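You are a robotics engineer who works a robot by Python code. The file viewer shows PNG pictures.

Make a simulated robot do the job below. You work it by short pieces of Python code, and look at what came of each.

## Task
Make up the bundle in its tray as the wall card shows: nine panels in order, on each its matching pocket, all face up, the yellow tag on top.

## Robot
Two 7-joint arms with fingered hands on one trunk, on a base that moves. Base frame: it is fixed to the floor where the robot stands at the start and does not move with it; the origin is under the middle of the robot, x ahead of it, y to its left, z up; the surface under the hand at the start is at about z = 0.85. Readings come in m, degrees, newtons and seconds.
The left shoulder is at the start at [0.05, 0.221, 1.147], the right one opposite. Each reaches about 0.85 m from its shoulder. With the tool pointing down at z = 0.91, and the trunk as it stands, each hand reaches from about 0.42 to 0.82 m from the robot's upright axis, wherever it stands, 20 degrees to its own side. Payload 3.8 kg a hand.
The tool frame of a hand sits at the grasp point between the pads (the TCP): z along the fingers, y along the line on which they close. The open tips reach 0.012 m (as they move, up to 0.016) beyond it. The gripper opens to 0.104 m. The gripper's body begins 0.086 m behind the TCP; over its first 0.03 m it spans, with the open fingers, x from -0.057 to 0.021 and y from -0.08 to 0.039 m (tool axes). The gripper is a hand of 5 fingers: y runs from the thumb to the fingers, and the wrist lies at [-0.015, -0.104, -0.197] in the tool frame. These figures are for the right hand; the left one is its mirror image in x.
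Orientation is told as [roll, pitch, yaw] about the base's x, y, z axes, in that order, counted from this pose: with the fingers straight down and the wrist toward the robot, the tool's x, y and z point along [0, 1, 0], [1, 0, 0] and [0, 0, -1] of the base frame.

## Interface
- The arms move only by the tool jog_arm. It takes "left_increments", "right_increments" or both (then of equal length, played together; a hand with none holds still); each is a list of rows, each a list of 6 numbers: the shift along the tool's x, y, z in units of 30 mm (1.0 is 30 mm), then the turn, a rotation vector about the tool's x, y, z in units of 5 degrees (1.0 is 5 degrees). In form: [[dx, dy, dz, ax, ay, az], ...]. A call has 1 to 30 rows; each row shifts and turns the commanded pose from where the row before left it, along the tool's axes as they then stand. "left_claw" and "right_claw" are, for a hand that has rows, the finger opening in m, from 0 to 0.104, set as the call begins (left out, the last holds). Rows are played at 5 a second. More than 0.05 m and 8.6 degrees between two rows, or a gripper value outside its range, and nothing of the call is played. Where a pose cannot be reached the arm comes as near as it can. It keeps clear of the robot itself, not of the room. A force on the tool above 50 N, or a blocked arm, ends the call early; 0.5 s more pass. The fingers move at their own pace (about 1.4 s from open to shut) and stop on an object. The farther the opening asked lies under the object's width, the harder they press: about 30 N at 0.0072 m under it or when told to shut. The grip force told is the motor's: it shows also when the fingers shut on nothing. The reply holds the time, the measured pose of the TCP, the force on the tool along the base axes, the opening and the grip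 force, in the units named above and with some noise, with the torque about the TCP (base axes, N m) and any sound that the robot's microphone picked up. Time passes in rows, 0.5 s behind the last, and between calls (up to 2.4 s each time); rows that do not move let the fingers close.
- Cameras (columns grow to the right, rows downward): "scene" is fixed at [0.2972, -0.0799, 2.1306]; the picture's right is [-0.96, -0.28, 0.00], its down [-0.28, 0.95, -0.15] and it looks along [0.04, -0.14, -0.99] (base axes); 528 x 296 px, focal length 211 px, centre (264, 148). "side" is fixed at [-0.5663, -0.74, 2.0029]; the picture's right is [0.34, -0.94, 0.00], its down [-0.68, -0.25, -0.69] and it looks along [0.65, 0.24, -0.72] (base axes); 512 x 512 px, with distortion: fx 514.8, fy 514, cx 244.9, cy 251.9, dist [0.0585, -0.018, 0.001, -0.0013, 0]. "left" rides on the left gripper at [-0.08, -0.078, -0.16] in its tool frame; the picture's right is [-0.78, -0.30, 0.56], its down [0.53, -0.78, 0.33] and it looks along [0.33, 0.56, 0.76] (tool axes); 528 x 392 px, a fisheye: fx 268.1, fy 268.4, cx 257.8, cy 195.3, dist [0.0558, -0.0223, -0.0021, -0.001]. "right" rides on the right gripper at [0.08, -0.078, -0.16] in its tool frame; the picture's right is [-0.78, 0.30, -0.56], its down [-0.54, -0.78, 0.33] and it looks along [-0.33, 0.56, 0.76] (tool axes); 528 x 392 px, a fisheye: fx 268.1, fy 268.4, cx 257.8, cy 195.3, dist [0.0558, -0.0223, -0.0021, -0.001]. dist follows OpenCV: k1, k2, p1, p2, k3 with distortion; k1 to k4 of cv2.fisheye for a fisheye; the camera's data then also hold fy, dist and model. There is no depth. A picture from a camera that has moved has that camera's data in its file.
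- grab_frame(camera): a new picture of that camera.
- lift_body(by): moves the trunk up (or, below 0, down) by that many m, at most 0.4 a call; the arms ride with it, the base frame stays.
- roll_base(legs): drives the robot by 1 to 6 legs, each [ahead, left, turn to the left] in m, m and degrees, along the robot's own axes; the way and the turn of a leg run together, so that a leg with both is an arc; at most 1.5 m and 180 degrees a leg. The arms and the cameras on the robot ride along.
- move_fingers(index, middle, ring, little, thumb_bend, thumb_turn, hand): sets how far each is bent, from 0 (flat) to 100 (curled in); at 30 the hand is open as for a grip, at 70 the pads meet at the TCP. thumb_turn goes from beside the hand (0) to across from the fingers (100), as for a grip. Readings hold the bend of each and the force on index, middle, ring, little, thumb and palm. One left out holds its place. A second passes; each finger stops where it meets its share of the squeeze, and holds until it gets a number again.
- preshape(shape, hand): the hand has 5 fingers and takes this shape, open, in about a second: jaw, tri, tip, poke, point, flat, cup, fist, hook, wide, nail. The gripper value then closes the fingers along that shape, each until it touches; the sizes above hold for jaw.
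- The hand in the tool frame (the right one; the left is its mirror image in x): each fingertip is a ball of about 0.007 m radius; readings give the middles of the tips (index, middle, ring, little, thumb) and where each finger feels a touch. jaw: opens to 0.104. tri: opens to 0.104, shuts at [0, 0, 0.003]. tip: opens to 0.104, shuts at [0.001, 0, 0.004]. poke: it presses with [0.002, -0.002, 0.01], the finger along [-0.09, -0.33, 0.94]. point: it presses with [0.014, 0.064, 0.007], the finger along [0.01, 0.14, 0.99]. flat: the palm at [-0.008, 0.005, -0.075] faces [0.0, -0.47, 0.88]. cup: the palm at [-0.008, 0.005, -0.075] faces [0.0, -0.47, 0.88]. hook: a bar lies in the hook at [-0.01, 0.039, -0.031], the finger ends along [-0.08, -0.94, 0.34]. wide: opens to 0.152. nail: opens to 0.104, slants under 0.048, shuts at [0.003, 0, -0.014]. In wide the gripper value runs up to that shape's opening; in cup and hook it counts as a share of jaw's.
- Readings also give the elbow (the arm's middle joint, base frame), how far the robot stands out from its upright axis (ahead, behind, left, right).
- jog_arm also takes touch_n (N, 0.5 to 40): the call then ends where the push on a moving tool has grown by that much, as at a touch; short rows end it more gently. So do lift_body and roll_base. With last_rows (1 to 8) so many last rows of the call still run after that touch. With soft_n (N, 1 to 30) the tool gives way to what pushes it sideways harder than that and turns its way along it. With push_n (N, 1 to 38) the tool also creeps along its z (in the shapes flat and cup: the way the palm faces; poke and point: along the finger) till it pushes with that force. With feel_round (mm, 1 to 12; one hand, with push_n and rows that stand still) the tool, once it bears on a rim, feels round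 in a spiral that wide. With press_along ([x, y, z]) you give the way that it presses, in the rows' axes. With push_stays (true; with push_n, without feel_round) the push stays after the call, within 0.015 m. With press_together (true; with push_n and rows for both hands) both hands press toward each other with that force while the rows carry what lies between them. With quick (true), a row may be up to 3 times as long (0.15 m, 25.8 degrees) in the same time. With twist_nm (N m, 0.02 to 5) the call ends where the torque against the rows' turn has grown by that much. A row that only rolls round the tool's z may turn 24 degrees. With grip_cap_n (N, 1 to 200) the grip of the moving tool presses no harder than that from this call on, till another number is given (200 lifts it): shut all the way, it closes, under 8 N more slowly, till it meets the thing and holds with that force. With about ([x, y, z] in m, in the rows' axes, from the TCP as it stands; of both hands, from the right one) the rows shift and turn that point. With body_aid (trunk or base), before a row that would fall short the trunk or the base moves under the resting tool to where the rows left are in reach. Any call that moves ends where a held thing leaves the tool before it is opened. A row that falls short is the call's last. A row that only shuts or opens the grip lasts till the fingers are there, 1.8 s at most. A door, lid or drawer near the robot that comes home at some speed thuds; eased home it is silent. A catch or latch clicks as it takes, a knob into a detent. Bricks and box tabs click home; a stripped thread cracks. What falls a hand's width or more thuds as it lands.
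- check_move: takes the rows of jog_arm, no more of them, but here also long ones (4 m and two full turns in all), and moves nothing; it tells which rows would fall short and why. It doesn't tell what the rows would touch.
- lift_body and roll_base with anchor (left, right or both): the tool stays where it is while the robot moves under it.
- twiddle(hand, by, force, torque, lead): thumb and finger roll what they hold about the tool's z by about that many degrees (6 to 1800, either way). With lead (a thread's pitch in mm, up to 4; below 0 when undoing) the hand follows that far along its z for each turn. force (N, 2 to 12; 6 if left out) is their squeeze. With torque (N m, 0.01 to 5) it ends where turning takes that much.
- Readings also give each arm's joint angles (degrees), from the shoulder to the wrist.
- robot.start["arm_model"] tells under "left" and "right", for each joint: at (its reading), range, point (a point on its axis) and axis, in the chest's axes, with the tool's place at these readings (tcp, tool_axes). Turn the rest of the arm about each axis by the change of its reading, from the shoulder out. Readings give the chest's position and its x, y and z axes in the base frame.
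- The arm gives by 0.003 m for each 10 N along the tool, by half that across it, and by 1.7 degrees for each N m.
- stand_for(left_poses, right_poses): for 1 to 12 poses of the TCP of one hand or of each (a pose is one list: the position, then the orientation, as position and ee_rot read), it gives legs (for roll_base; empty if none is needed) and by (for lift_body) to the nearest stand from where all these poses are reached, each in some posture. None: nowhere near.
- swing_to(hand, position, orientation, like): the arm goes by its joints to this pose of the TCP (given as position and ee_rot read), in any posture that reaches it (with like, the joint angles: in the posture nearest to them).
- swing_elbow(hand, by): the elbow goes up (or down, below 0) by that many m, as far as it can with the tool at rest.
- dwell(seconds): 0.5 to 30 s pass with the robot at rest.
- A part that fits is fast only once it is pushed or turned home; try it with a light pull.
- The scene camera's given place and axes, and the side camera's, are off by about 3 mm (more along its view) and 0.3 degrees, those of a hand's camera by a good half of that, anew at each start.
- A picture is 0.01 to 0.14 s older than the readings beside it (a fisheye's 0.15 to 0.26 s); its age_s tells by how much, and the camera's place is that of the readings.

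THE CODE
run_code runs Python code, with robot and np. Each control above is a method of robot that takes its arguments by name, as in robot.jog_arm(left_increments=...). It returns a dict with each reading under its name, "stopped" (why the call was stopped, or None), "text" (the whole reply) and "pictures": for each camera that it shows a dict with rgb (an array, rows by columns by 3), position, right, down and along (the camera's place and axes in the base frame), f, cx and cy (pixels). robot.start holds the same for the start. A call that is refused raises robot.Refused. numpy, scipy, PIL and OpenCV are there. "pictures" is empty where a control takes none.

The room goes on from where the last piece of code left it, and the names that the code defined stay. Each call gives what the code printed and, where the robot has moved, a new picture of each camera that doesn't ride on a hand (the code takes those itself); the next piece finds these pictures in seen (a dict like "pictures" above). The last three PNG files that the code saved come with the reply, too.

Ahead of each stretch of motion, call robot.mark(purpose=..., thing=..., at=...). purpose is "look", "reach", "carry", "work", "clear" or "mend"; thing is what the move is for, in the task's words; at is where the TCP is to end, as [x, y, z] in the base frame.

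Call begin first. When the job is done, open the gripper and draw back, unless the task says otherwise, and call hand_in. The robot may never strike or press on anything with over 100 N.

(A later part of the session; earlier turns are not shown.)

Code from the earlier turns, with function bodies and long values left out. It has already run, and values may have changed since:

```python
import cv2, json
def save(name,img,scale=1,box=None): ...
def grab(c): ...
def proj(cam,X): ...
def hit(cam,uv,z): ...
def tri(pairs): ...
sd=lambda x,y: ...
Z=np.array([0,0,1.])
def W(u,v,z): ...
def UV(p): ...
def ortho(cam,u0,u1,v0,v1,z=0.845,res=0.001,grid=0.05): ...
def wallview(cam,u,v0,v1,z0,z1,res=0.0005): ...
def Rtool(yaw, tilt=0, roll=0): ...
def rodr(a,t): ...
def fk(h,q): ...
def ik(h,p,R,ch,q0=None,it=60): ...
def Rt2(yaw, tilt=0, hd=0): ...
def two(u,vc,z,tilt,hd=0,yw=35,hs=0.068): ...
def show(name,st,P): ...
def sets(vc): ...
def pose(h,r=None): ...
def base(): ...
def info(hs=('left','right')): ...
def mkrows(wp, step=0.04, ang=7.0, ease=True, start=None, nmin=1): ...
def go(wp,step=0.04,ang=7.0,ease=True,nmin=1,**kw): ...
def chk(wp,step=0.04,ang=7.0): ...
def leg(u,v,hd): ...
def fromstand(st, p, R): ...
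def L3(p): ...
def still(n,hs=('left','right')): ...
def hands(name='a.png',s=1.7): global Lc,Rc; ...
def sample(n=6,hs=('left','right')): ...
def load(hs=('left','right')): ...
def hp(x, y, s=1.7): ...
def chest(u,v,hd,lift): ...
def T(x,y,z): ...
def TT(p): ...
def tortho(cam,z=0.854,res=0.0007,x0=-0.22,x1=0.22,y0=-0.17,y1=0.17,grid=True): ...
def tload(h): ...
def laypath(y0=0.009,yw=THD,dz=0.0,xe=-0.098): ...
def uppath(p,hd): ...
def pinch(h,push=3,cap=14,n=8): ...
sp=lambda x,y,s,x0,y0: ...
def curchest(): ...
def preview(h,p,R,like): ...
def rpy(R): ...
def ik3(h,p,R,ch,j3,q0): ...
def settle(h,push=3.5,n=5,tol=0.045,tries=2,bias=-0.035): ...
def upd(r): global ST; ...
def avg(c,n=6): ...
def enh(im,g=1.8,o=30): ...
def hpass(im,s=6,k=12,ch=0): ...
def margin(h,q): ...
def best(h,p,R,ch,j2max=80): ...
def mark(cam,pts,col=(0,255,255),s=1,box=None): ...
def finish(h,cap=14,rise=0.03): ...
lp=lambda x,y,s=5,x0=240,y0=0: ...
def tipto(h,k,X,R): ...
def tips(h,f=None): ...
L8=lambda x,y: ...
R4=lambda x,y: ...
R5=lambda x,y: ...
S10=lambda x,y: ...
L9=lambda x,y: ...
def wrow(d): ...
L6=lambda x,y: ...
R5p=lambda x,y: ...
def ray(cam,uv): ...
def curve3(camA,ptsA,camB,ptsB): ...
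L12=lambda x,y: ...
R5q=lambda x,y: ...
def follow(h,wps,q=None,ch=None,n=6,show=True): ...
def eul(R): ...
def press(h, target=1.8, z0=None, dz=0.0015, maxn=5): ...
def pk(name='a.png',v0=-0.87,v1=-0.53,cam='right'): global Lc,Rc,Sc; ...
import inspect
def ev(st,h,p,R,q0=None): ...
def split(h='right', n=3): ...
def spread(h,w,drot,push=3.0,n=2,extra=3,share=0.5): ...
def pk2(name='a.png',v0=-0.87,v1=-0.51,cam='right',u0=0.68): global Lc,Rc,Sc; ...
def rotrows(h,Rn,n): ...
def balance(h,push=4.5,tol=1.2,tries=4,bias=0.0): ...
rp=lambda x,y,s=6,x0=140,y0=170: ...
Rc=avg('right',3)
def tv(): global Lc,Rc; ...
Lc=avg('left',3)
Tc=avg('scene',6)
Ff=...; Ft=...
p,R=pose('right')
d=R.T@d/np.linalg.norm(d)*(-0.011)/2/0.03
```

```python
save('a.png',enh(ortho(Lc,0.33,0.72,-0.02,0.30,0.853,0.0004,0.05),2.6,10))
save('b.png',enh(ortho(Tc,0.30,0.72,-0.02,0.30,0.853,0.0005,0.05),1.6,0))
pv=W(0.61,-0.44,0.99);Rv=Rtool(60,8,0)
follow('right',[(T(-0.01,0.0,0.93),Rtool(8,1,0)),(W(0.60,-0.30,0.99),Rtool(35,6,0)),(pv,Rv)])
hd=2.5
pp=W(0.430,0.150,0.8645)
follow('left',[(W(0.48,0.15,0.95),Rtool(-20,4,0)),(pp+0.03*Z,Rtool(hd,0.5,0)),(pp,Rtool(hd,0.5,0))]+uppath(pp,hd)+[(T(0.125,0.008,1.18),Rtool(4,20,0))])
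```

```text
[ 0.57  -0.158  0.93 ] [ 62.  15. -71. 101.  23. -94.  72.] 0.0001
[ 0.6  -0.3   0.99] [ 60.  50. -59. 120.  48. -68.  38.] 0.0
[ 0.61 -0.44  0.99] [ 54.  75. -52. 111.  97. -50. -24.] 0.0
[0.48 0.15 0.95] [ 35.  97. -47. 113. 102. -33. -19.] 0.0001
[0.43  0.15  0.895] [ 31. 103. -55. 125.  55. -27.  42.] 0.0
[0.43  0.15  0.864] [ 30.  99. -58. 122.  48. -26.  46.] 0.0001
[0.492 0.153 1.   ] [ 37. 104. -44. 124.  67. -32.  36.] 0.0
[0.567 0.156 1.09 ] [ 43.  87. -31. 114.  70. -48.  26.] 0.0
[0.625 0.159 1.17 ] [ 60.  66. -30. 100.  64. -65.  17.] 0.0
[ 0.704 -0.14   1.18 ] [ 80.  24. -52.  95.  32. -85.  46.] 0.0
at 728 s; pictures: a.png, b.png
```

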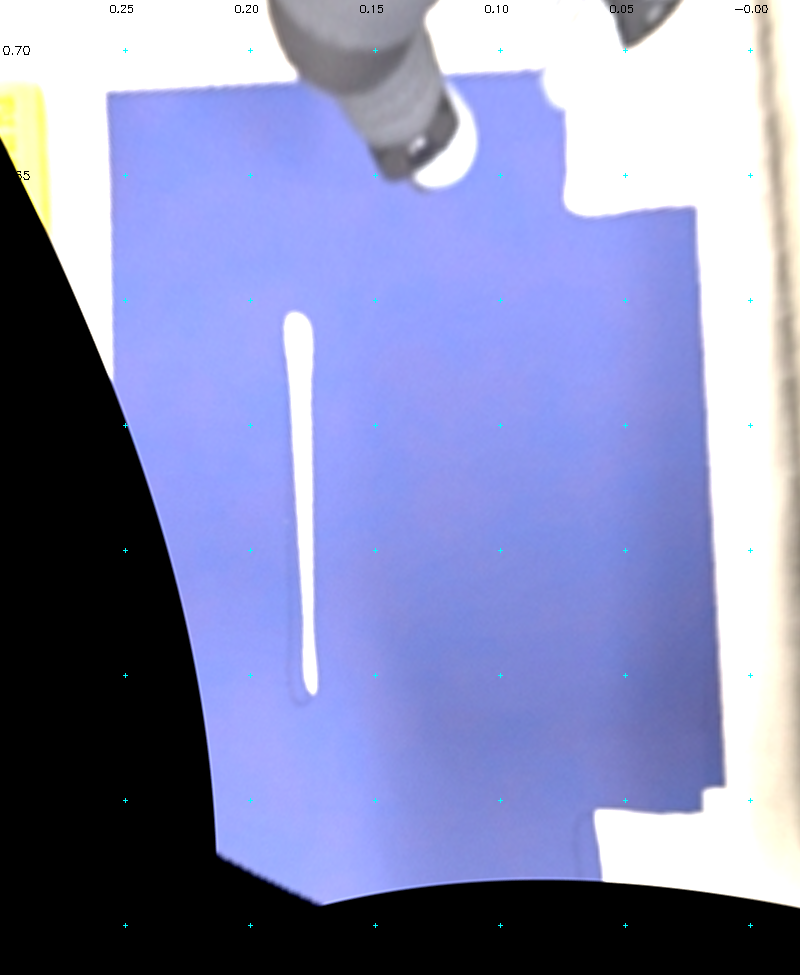

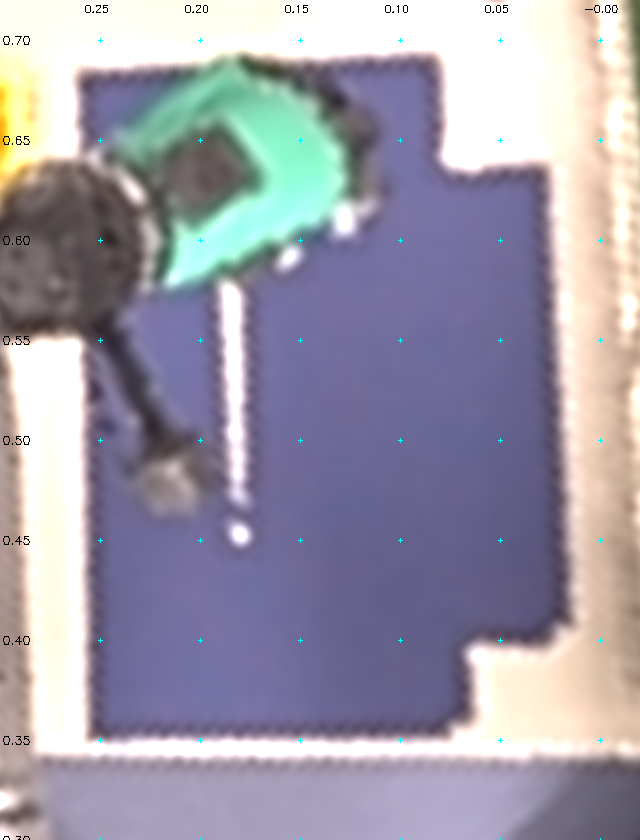

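```python
hd=0.5
pp=W(0.428,0.142,0.8645)
robot.mark(purpose='reach',thing='blue panel 6',at=[float(x) for x in pp])
pl,Rl=pose('left')
wp={'right':[(T(-0.008,0.012,0.92),Rtool(7,1,0)),(W(0.595,-0.28,0.985),Rtool(30,6,0)),(W(0.607,-0.41,0.99),Rtool(55,8,0)),(pv,Rv)],
    'left':[(W(0.55,0.131,0.985),Rtool(-46,7,0)),(W(0.48,0.138,0.95),Rtool(-20,4,0)),(pp+0.035*Z,Rtool(hd-1,0.7,0)),(pp+0.008*Z,Rtool(hd,0.5,0))]}
r=chk(wp)
if r['text'].count('every row is in reach')>=1 and 'short' not in r['text']:
    go(wp,left_claw=0.088);info();print(tips('left'))
```

```text
every row is in reach
left fingertips at the last pose, as now bent (base frame): [[0.462, -0.042, 0.869], [0.468, -0.026, 0.869], [0.475, -0.011, 0.873], [0.482, 0.002, 0.885], [0.435, -0.025, 0.87]]
right fingertips at the last pose, as now bent (base frame): [[0.441, -0.596, 0.995], [0.453, -0.608, 0.994], [0.462, -0.623, 0.998], [0.464, -0.639, 1.014], [0.351, -0.673, 0.98]]
t 730.8 base [ 0.099 -0.285  9.1  ] chest [-0.0246, -0.3016, 1.2139] [0.9708, -0.2267, -0.078]
left uvz [0.4297 0.1422 0.8708] rot [-0.1 -0.6  0.7] F [0.1, -0.2, -0.2] w 0.0888 g 0.1 ff [0.0, 0.1, 0.0, 0.0, 0.0, 0.1] q [ 32 100 -59 124  50 -26  44] el [0.05 0.22 1.24]
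right uvz [ 0.6092 -0.4405  0.9908] rot [ 0.1 -7.8 59.7] F [0.3, -0.2, -0.6] w 0.0994 g 0.1 ff [0.0, 0.1, 0.0, 0.1, 0.0, 0.0] q [ 52  74 -49 112  96 -51 -22] el [ 0.29 -0.76  1.15]
[array([0.4805, 0.137 , 0.8664]), array([0.4807, 0.1537, 0.8678]), array([0.482 , 0.1698, 0.871 ]), array([0.478 , 0.1852, 0.8858]), array([0.3782, 0.1411, 0.8673])]
at 731 s; pictures: scene, side
```

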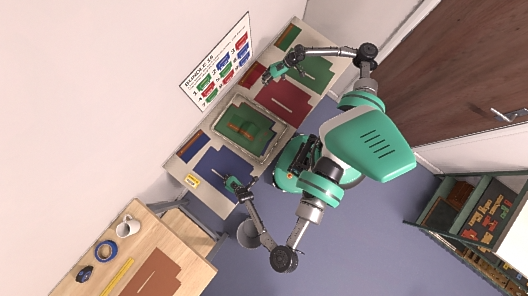

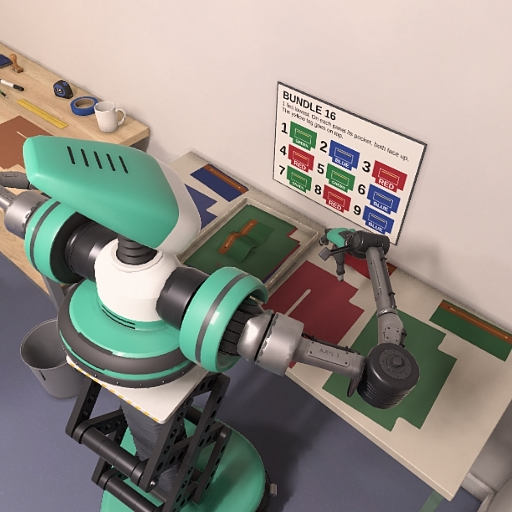

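```python
hands('a.png')
save('b.png',np.hstack([enh(ortho(Lc,0.30,0.72,-0.02,0.30,0.853,0.0006,0.05),1.6,0),cv2.resize(enh(tortho(Rc,0.866),1.6,0),None,fx=700/629,fy=700/629)[:700]]))
```

```text
at 731 s; pictures: a.png, b.png
```

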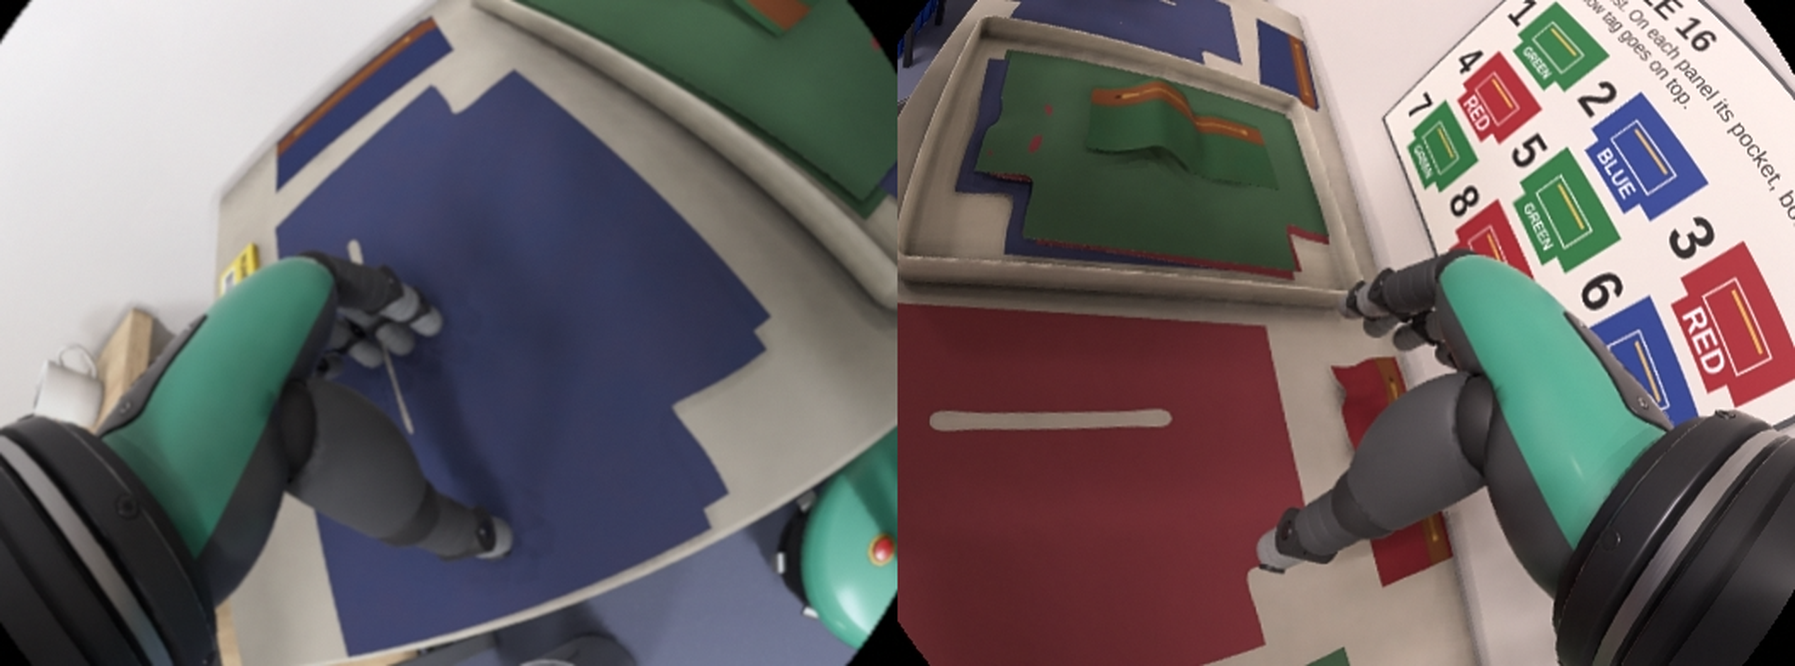

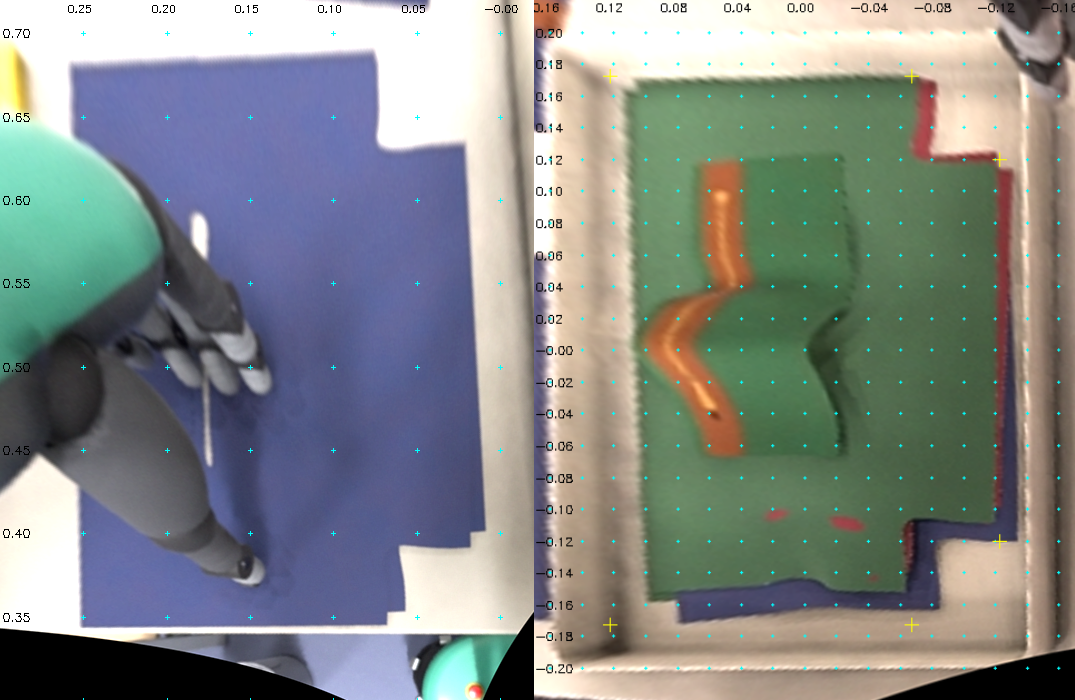

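```python
go({'left':[(W(0.424,0.142,0.863),Rtool(hd,0.5,0))]},step=0.003,ease=False)
settle('left',3,n=4,tol=0.04,bias=-0.02);split('left')
upd(robot.jog_arm(**still(4,['left']),left_claw=0.055));split('left');info(['left'])
```

```text
settle F 4.7 tx -0.007 z 0.8624 w 0.0883 g 0.1 [0.3, -0.4, -21.8]
  F 1.03 tx -0.007 thumb 0.44 fingers 0.59 Fuv [0.04 0.19] w 0.0883 tips [[np.float64(0.4741), np.float64(0.1537), np.float64(0.8593)], [np.float64(0.4755), np.float64(0.1698), np.float64(0.8626)], [np.float64(0.3707), np.float64(0.1422), np.float64(0.8587)]]
  F 3.79 tx -0.072 thumb 0.19 fingers 3.60 Fuv [ 0.02 -0.19] w 0.0271 tips [[np.float64(0.4428), np.float64(0.1527), np.float64(0.8589)], [np.float64(0.443), np.float64(0.1687), np.float64(0.8612)], [np.float64(0.4192), np.float64(0.1394), np.float64(0.8636)]]
t 734.4 base [ 0.099 -0.285  9.1  ] chest [-0.0244, -0.3017, 1.2139] [0.9708, -0.2268, -0.0781]
left uvz [0.4226 0.1411 0.8608] rot [ 0.3 -0.3  0.4] F [0.5, -0.4, 0.9] w 0.0271 g 6.9 ff [0.1, 0.0, 0.0, 0.1, 0.0, 0.0] q [ 31 100 -61 123  47 -25  46] el [0.05 0.23 1.24]
at 735 s; pictures: scene, side
```

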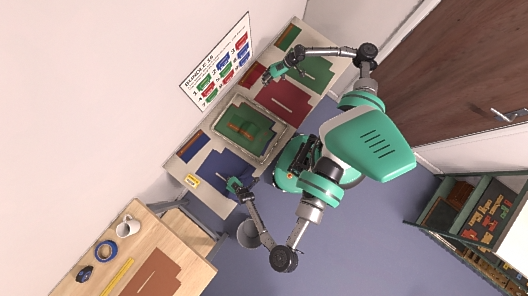

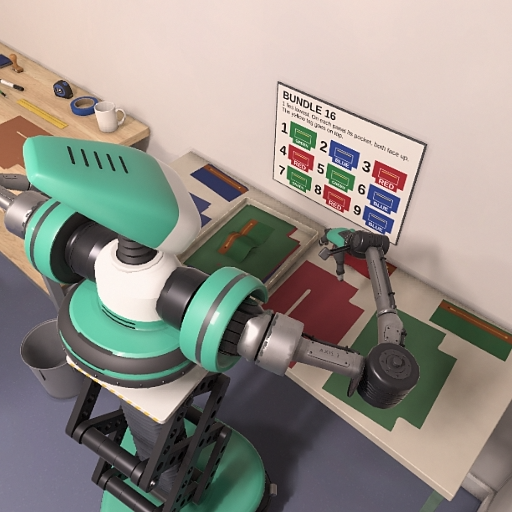

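```python
Lc=avg('left',3);save('a.png',enh(Lc['rgb'],1.9,0),2.6)
save('b.png',enh(ortho(Lc,0.30,0.72,-0.02,0.30,0.853,0.0005,0.05),1.8,0))
```

```text
at 735 s; pictures: a.png, b.png
```

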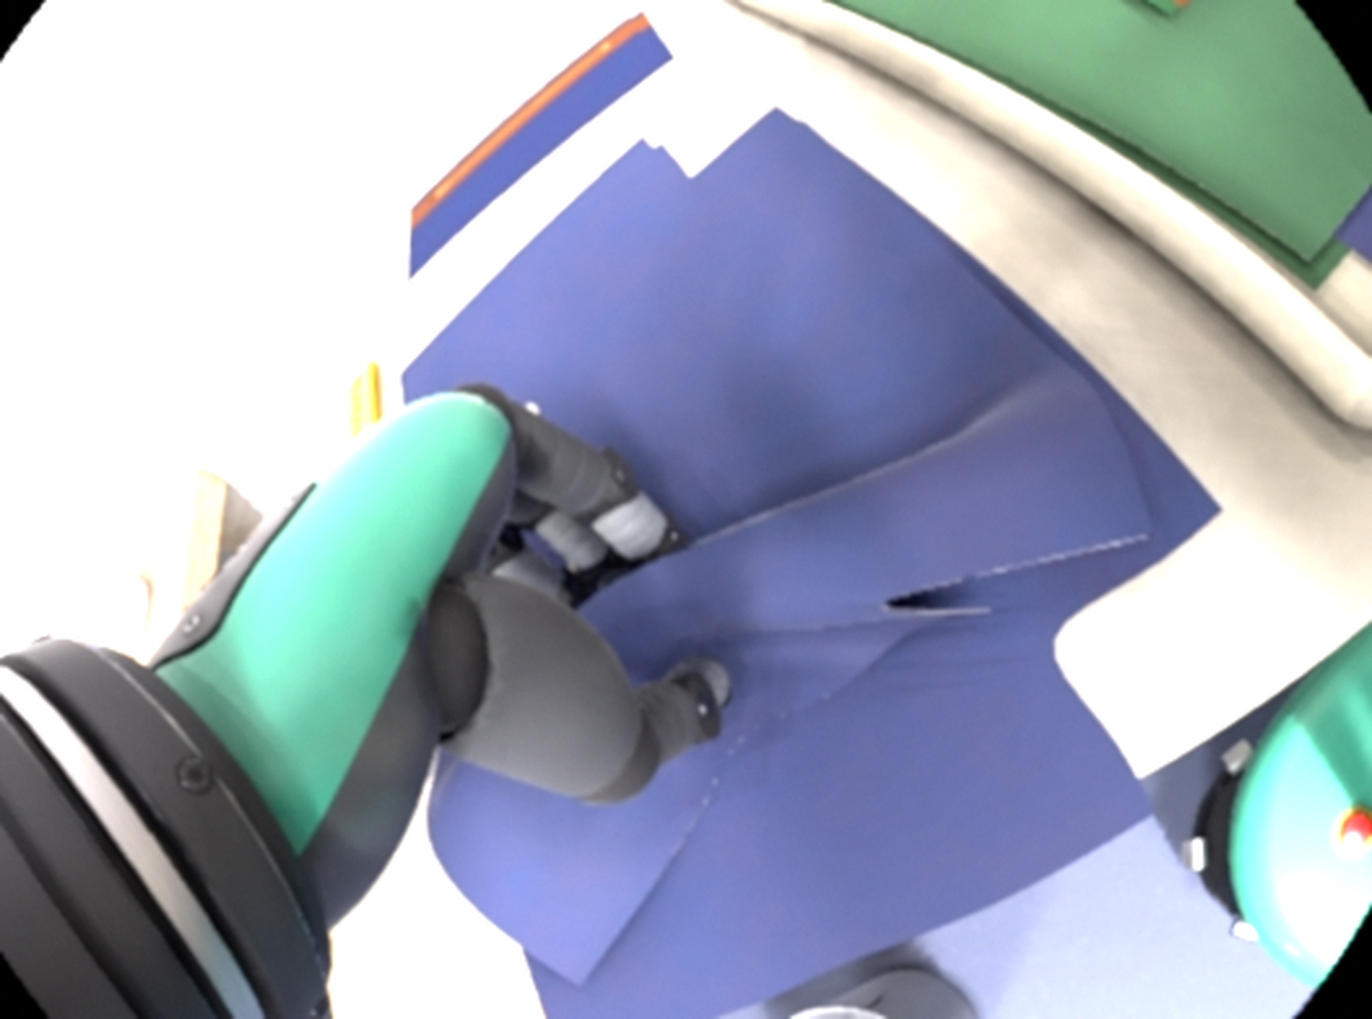

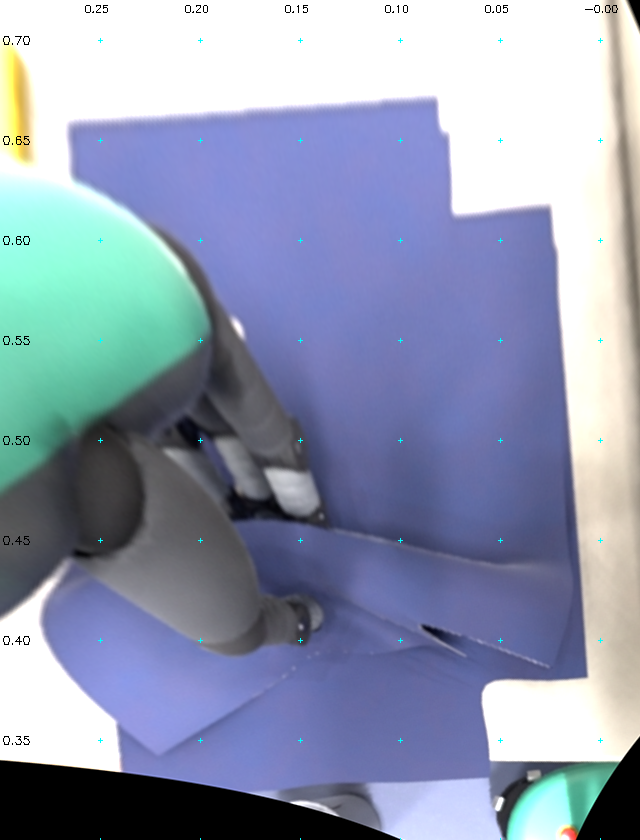

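```python
finish('left',cap=11)
robot.mark(purpose='carry',thing='blue panel 6',at=[float(x) for x in T(-0.078,0.007,0.875)])
p,R=pose('left')
wp=uppath(p,hd)
r=chk({'left':wp})
go({'left':wp});info(['left'])
```

```text
w 0.0085 11.4 [ 3.298 -0.037]
every row is in reach
left fingertips at the last pose, as now bent (base frame): [[0.633, -0.11, 1.168], [0.64, -0.095, 1.168], [0.642, -0.078, 1.169], [0.645, -0.063, 1.182], [0.621, -0.1, 1.165]]
t 739.7 base [ 0.099 -0.285  9.1  ] chest [-0.0251, -0.3019, 1.215] [0.9709, -0.2268, -0.0774]
left uvz [0.6195 0.1427 1.1671] rot [  0.1 -19.6   0.5] F [0.1, -0.1, -1.1] w 0.003 g 10.9 ff [0.1, 0.0, 0.0, 0.0, 0.0, 0.0] q [ 59  67 -29 103  66 -65  17] el [0.17 0.21 1.16]
at 740 s; pictures: scene, side
```

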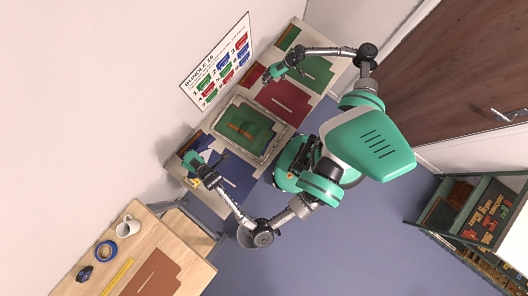

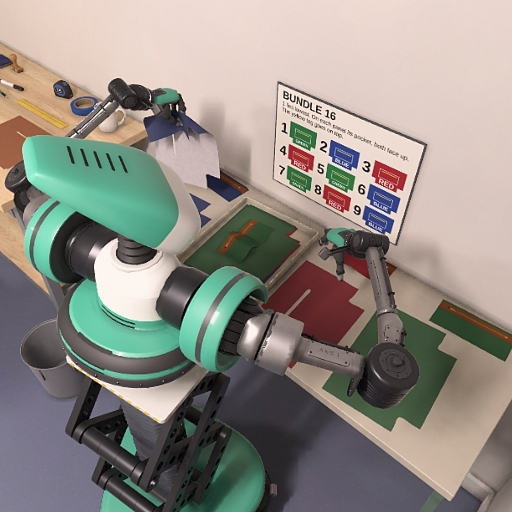

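```python
hands('a.png');Sc=avg('side',3);save('b.png',Sc['rgb'],5,(90,70,300,280))
```

```text
at 743 s; pictures: a.png, b.png
```

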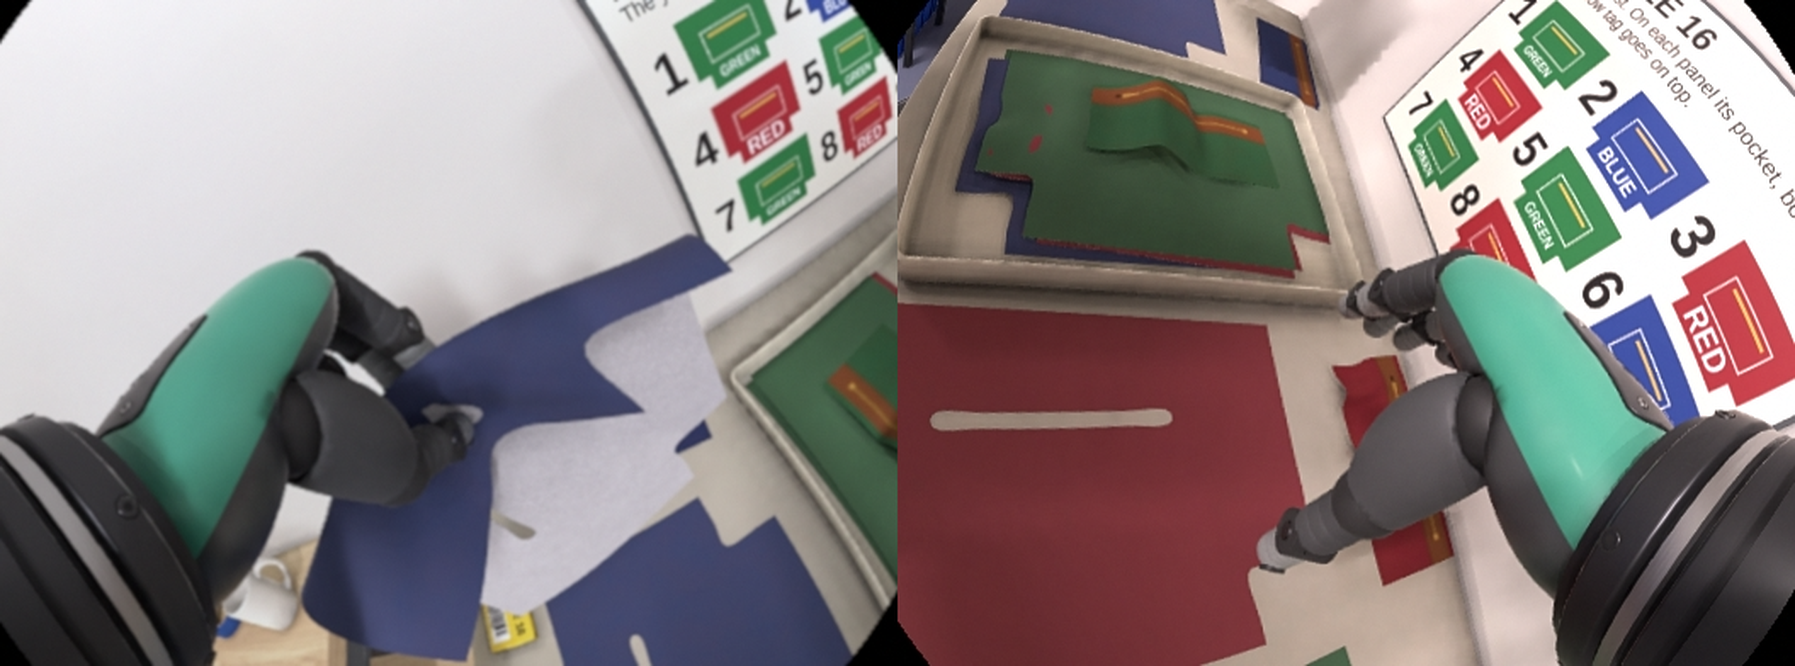

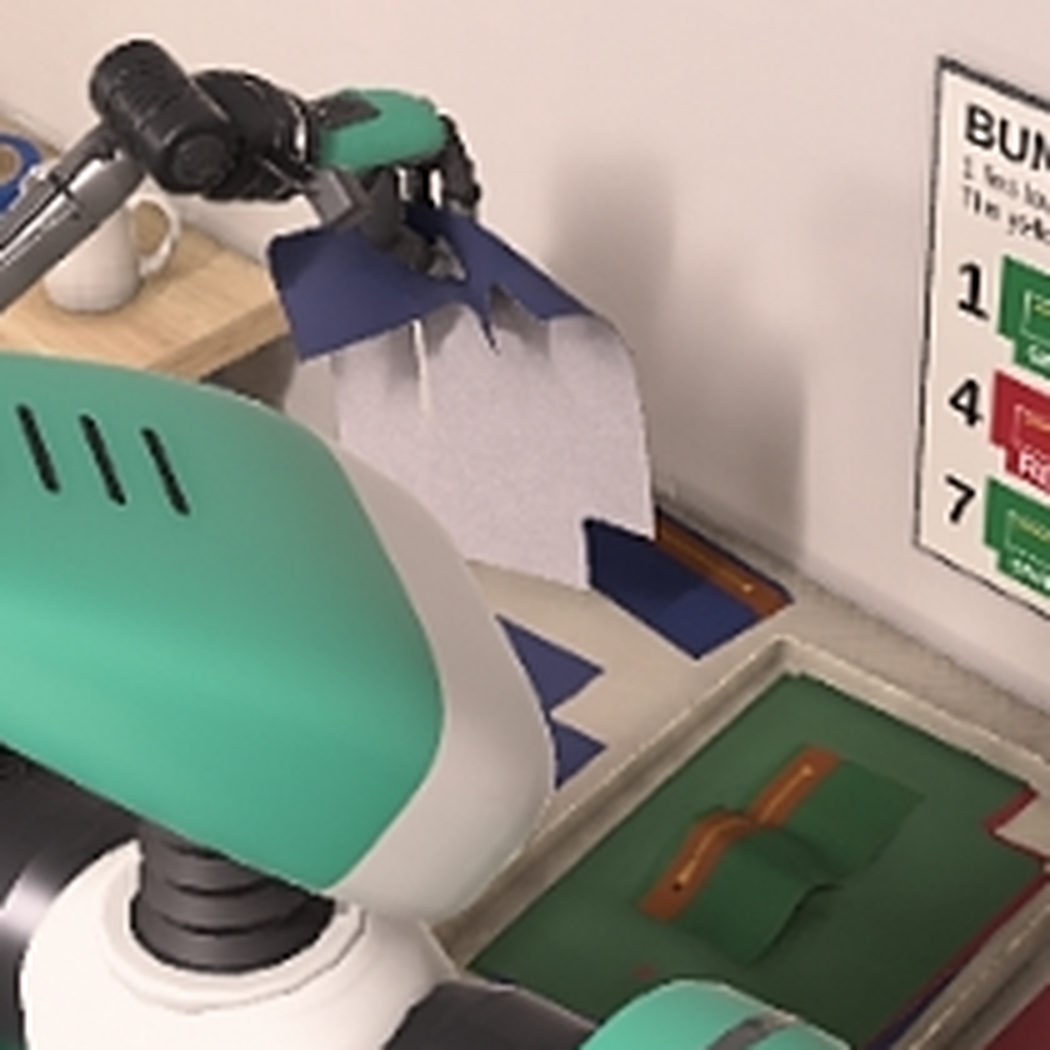

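```python
wp=[(W(0.67,0.02,1.185),Rtool(2,20,0)),(T(0.125,0.003,1.175),Rtool(4.2,20,0))]
go({'left':wp});info(['left'])
```

```text
t 744.9 base [ 0.099 -0.285  9.1  ] chest [-0.0243, -0.3014, 1.2149] [0.9708, -0.2267, -0.0787]
left uvz [ 0.7046 -0.1456  1.1767] rot [ -0.2 -20.4   4.1] F [0.2, 0.4, -1.1] w 0.003 g 10.9 ff [0.0, 0.1, 0.1, 0.0, 0.0, 0.0] q [ 80  24 -53  96  31 -85  47] el [0.35 0.07 1.16]
at 745 s; pictures: scene, side
```

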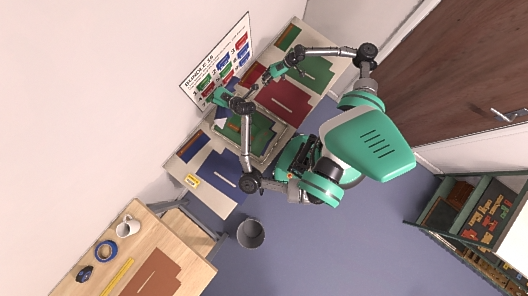

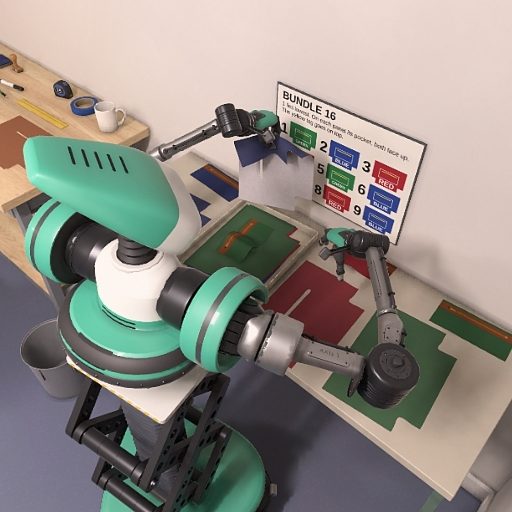

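```python
hands('a.png');Sc=avg('side',3);save('b.png',Sc['rgb'],5,(150,90,360,300))
```

```text
at 746 s; pictures: a.png, b.png
```

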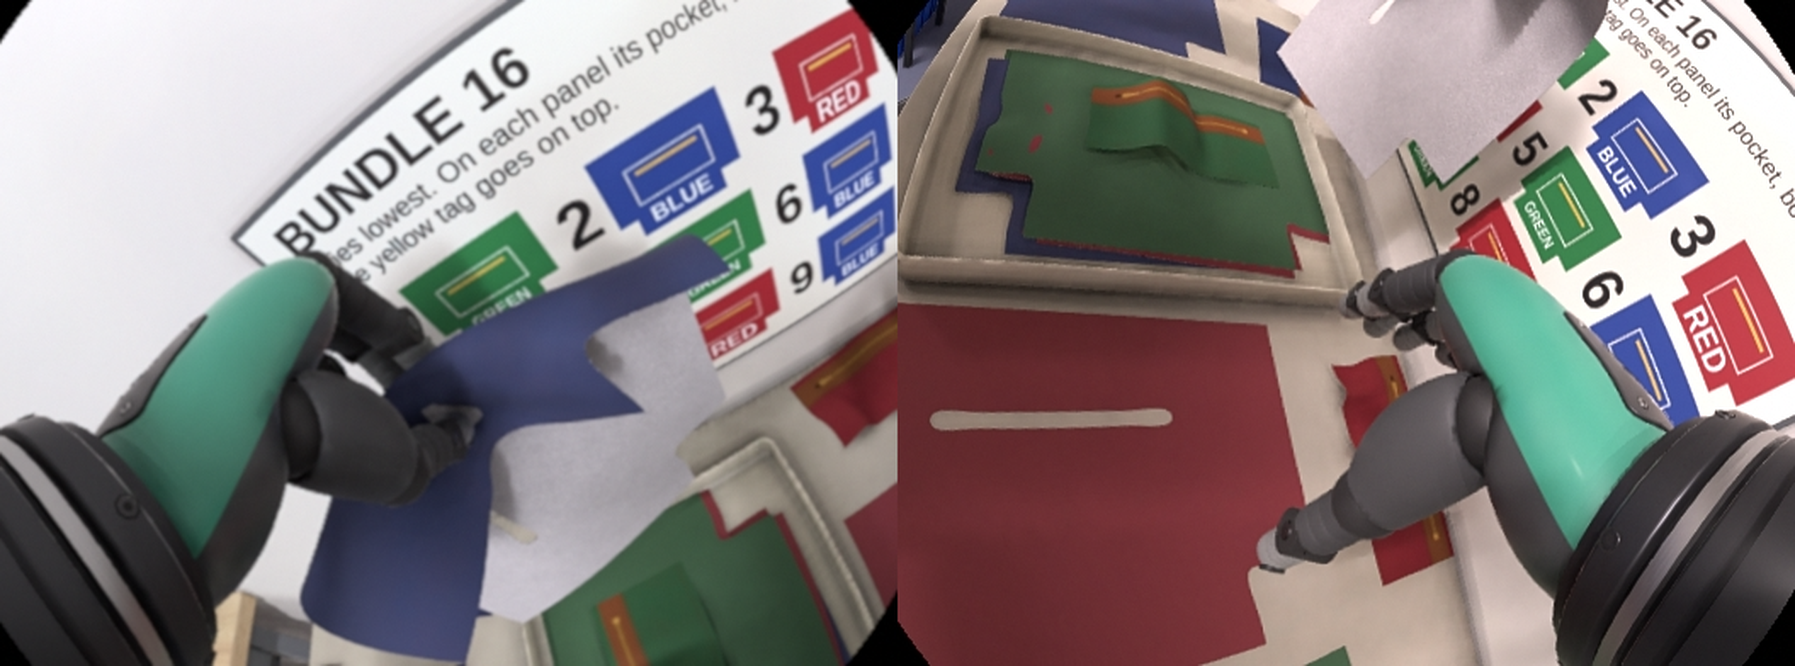

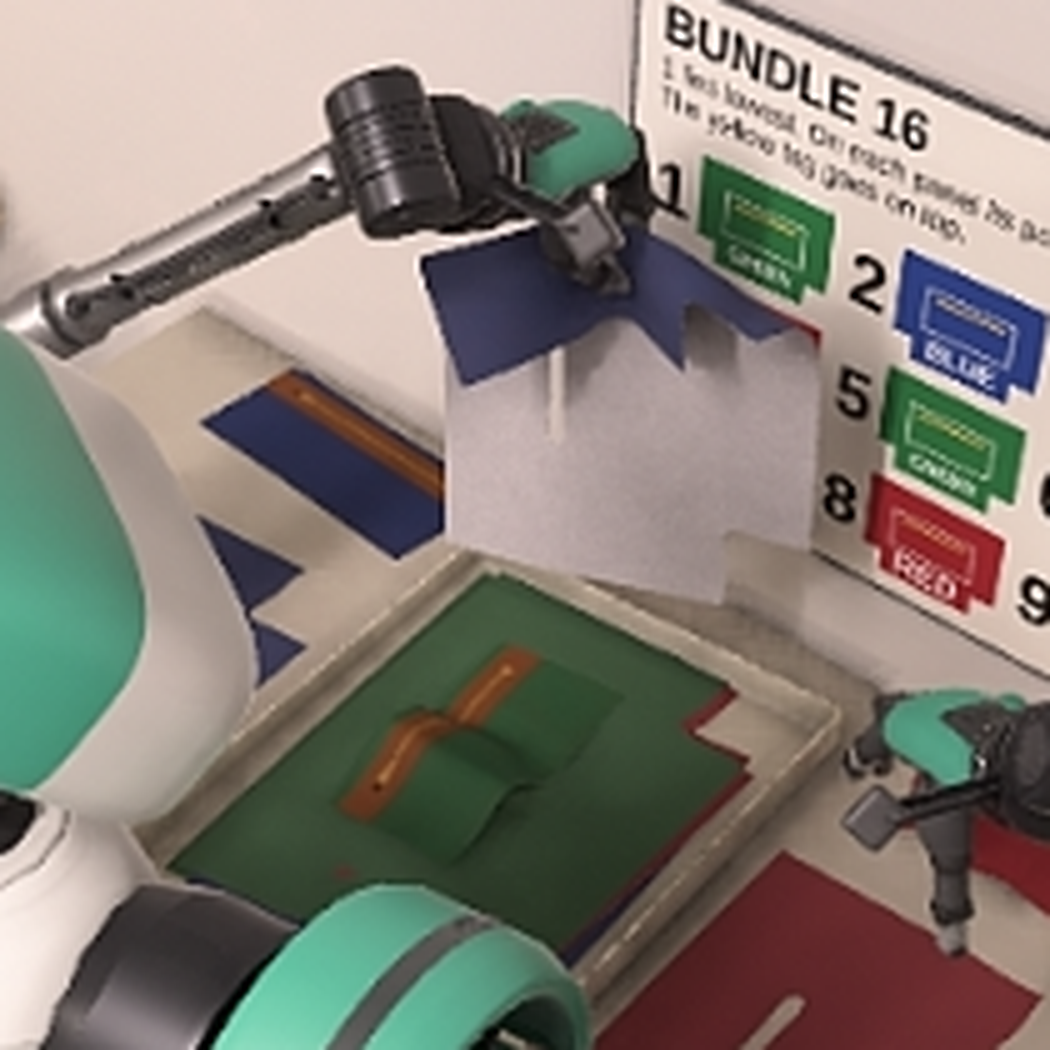

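```python
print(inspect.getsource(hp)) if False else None
for nm,pts in [('far L',[hp(520,622),hp(1278,52),sp(447,540,5,150,90)]),('far R',[hp(697,477),hp(1366,180),sp(720,603,5,150,90)]),('notch R',[hp(724,400),sp(808,550,5,150,90)]),('notch in',[hp(677,450),hp(1408,138),sp(725,532,5,150,90)]),('near L',[hp(465,660),sp(463,385,5,150,90)]),('near R',[hp(643,411),sp(683,370,5,150,90)])]:
    X,e=tri(pts);print(nm,np.round(TT(X),3),e)
print(np.round(TT(pose('left')[0]),3))
```

```text
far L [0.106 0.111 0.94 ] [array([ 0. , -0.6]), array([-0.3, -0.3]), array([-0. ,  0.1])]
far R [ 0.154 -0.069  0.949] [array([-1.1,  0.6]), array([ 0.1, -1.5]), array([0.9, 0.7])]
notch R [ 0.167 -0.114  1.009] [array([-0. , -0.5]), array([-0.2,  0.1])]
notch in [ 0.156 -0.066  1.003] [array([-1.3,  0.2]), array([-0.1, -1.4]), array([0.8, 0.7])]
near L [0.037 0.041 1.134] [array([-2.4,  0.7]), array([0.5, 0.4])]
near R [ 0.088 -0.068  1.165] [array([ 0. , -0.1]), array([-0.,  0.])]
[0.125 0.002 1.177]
at 746 s; pictures: none, as the robot has not moved
```

```python
wp=[(T(0.163,0.012,1.12),Rtool(-8,20,0)),(T(0.162,0.012,1.088),Rtool(-8.5,20,0)),(T(0.118,0.010,1.052),Rtool(-6,17,0)),(T(0.07,0.008,1.012),Rtool(-1.5,13,0))]
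r=chk({'left':wp},step=0.025)
if 'every row is in reach' in r['text']: go({'left':wp},step=0.025);info(['left'])
```

```text
every row is in reach
left fingertips at the last pose, as now bent (base frame): [[0.551, -0.386, 1.01], [0.557, -0.37, 1.01], [0.558, -0.352, 1.013], [0.564, -0.338, 1.025], [0.539, -0.376, 1.009]]
t 748.2 base [ 0.099 -0.285  9.1  ] chest [-0.025, -0.3017, 1.2137] [0.9708, -0.2268, -0.0778]
left uvz [ 0.6462 -0.1442  1.0107] rot [ -0.1 -13.   -1.4] F [0.1, -0.2, 0.2] w 0.003 g 10.8 ff [0.0, 0.0, 0.0, 0.1, 0.0, 0.0] q [ 60  34 -56 109  28 -77  49] el [0.29 0.11 1.08]
at 748 s; pictures: scene, side
```

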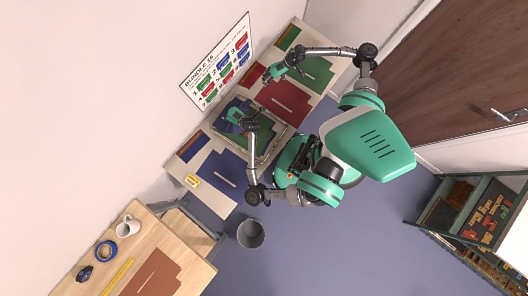

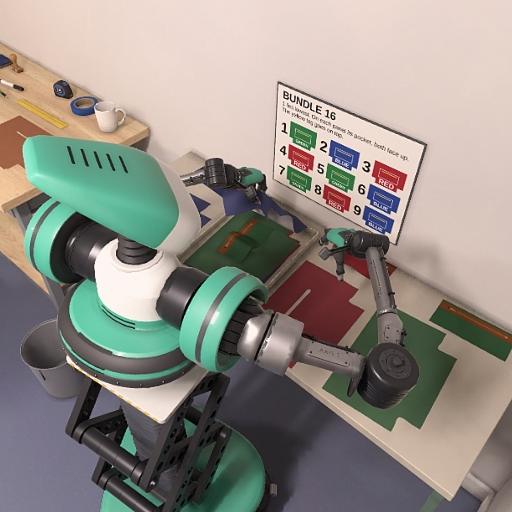

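```python
def tv2(z=0.86):
    global Lc,Rc,Sc
    Lc=avg('left',2);Rc=avg('right',2);Sc=avg('side',3)
    save('a.png',enh(Rc['rgb'],1.6,0),4.5,(0,0,300,200))
    save('b.png',np.hstack([enh(tortho(Sc,z),1.3,0),enh(tortho(Rc,z),1.6,0),enh(tortho(Lc,z),1.6,0)]),1.2)
tv2()
```

```text
at 749 s; pictures: a.png, b.png
```

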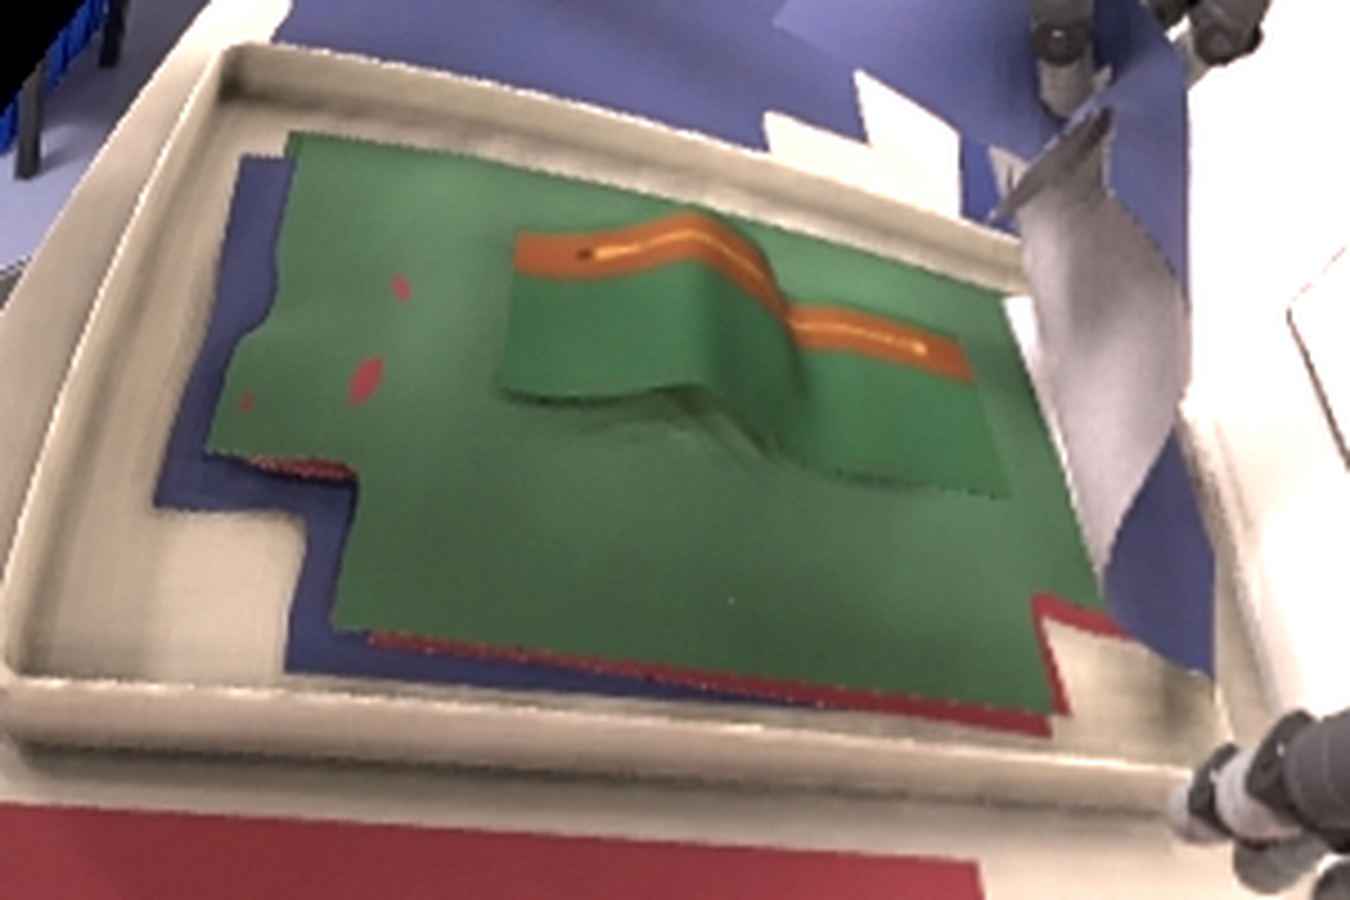

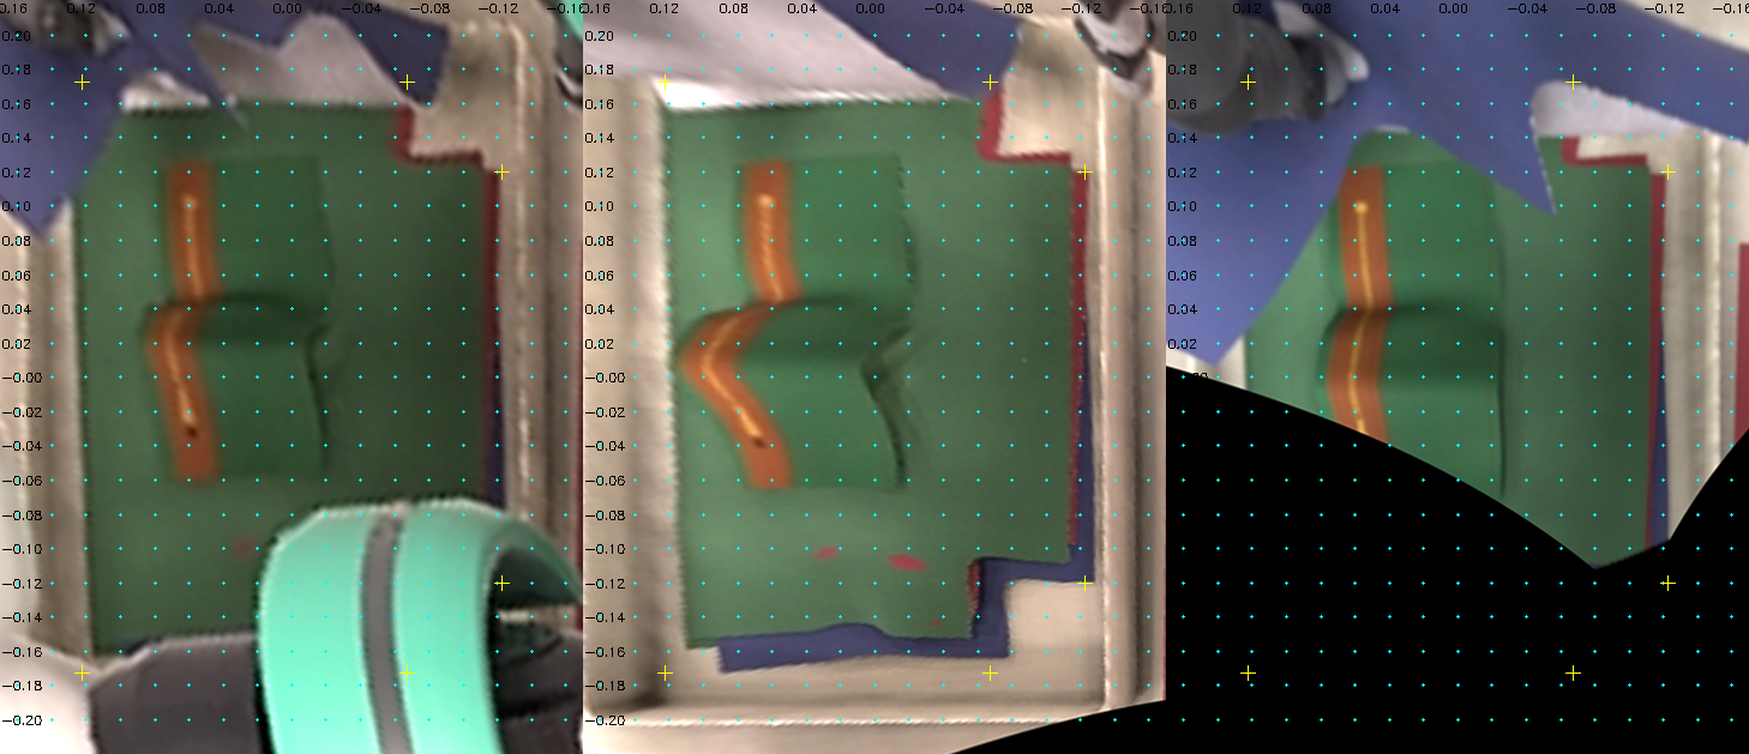

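```python
wp=[(T(0.015,0.007,0.972),Rtool(2,6,0)),(T(-0.035,0.007,0.937),Rtool(4,-3,0)),(T(-0.055,0.007,0.914),Rtool(4.2,-4,0))]
r=chk({'left':wp},step=0.025)
if 'every row is in reach' in r['text']: go({'left':wp},step=0.025);info(['left'])
```

```text
every row is in reach
left fingertips at the last pose, as now bent (base frame): [[0.435, -0.348, 0.911], [0.439, -0.331, 0.911], [0.439, -0.313, 0.916], [0.447, -0.3, 0.927], [0.422, -0.339, 0.914]]
t 751.2 base [ 0.099 -0.285  9.1  ] chest [-0.025, -0.3018, 1.2137] [0.9708, -0.2268, -0.0778]
left uvz [ 0.524  -0.1515  0.9154] rot [0.2 4.1 4. ] F [0.1, -0.5, -0.3] w 0.0035 g 11.3 ff [0.1, 0.0, 0.1, 0.0, 0.0, 0.0] q [ 49  38 -60 121  30 -90  60] el [0.25 0.12 1.05]
at 751 s; pictures: scene, side
```

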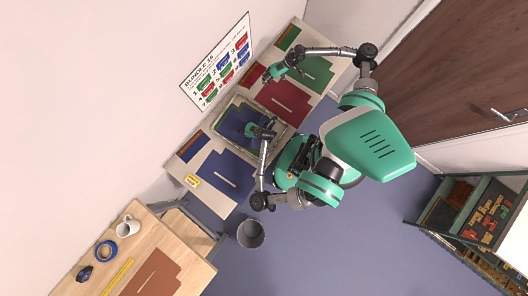

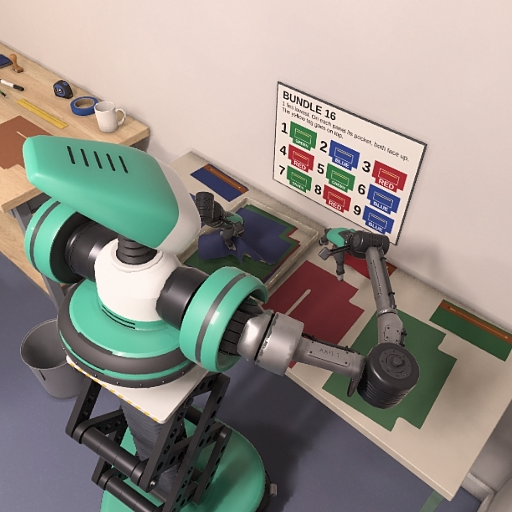

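```python
tv2()
```

```text
at 751 s; pictures: a.png, b.png
```

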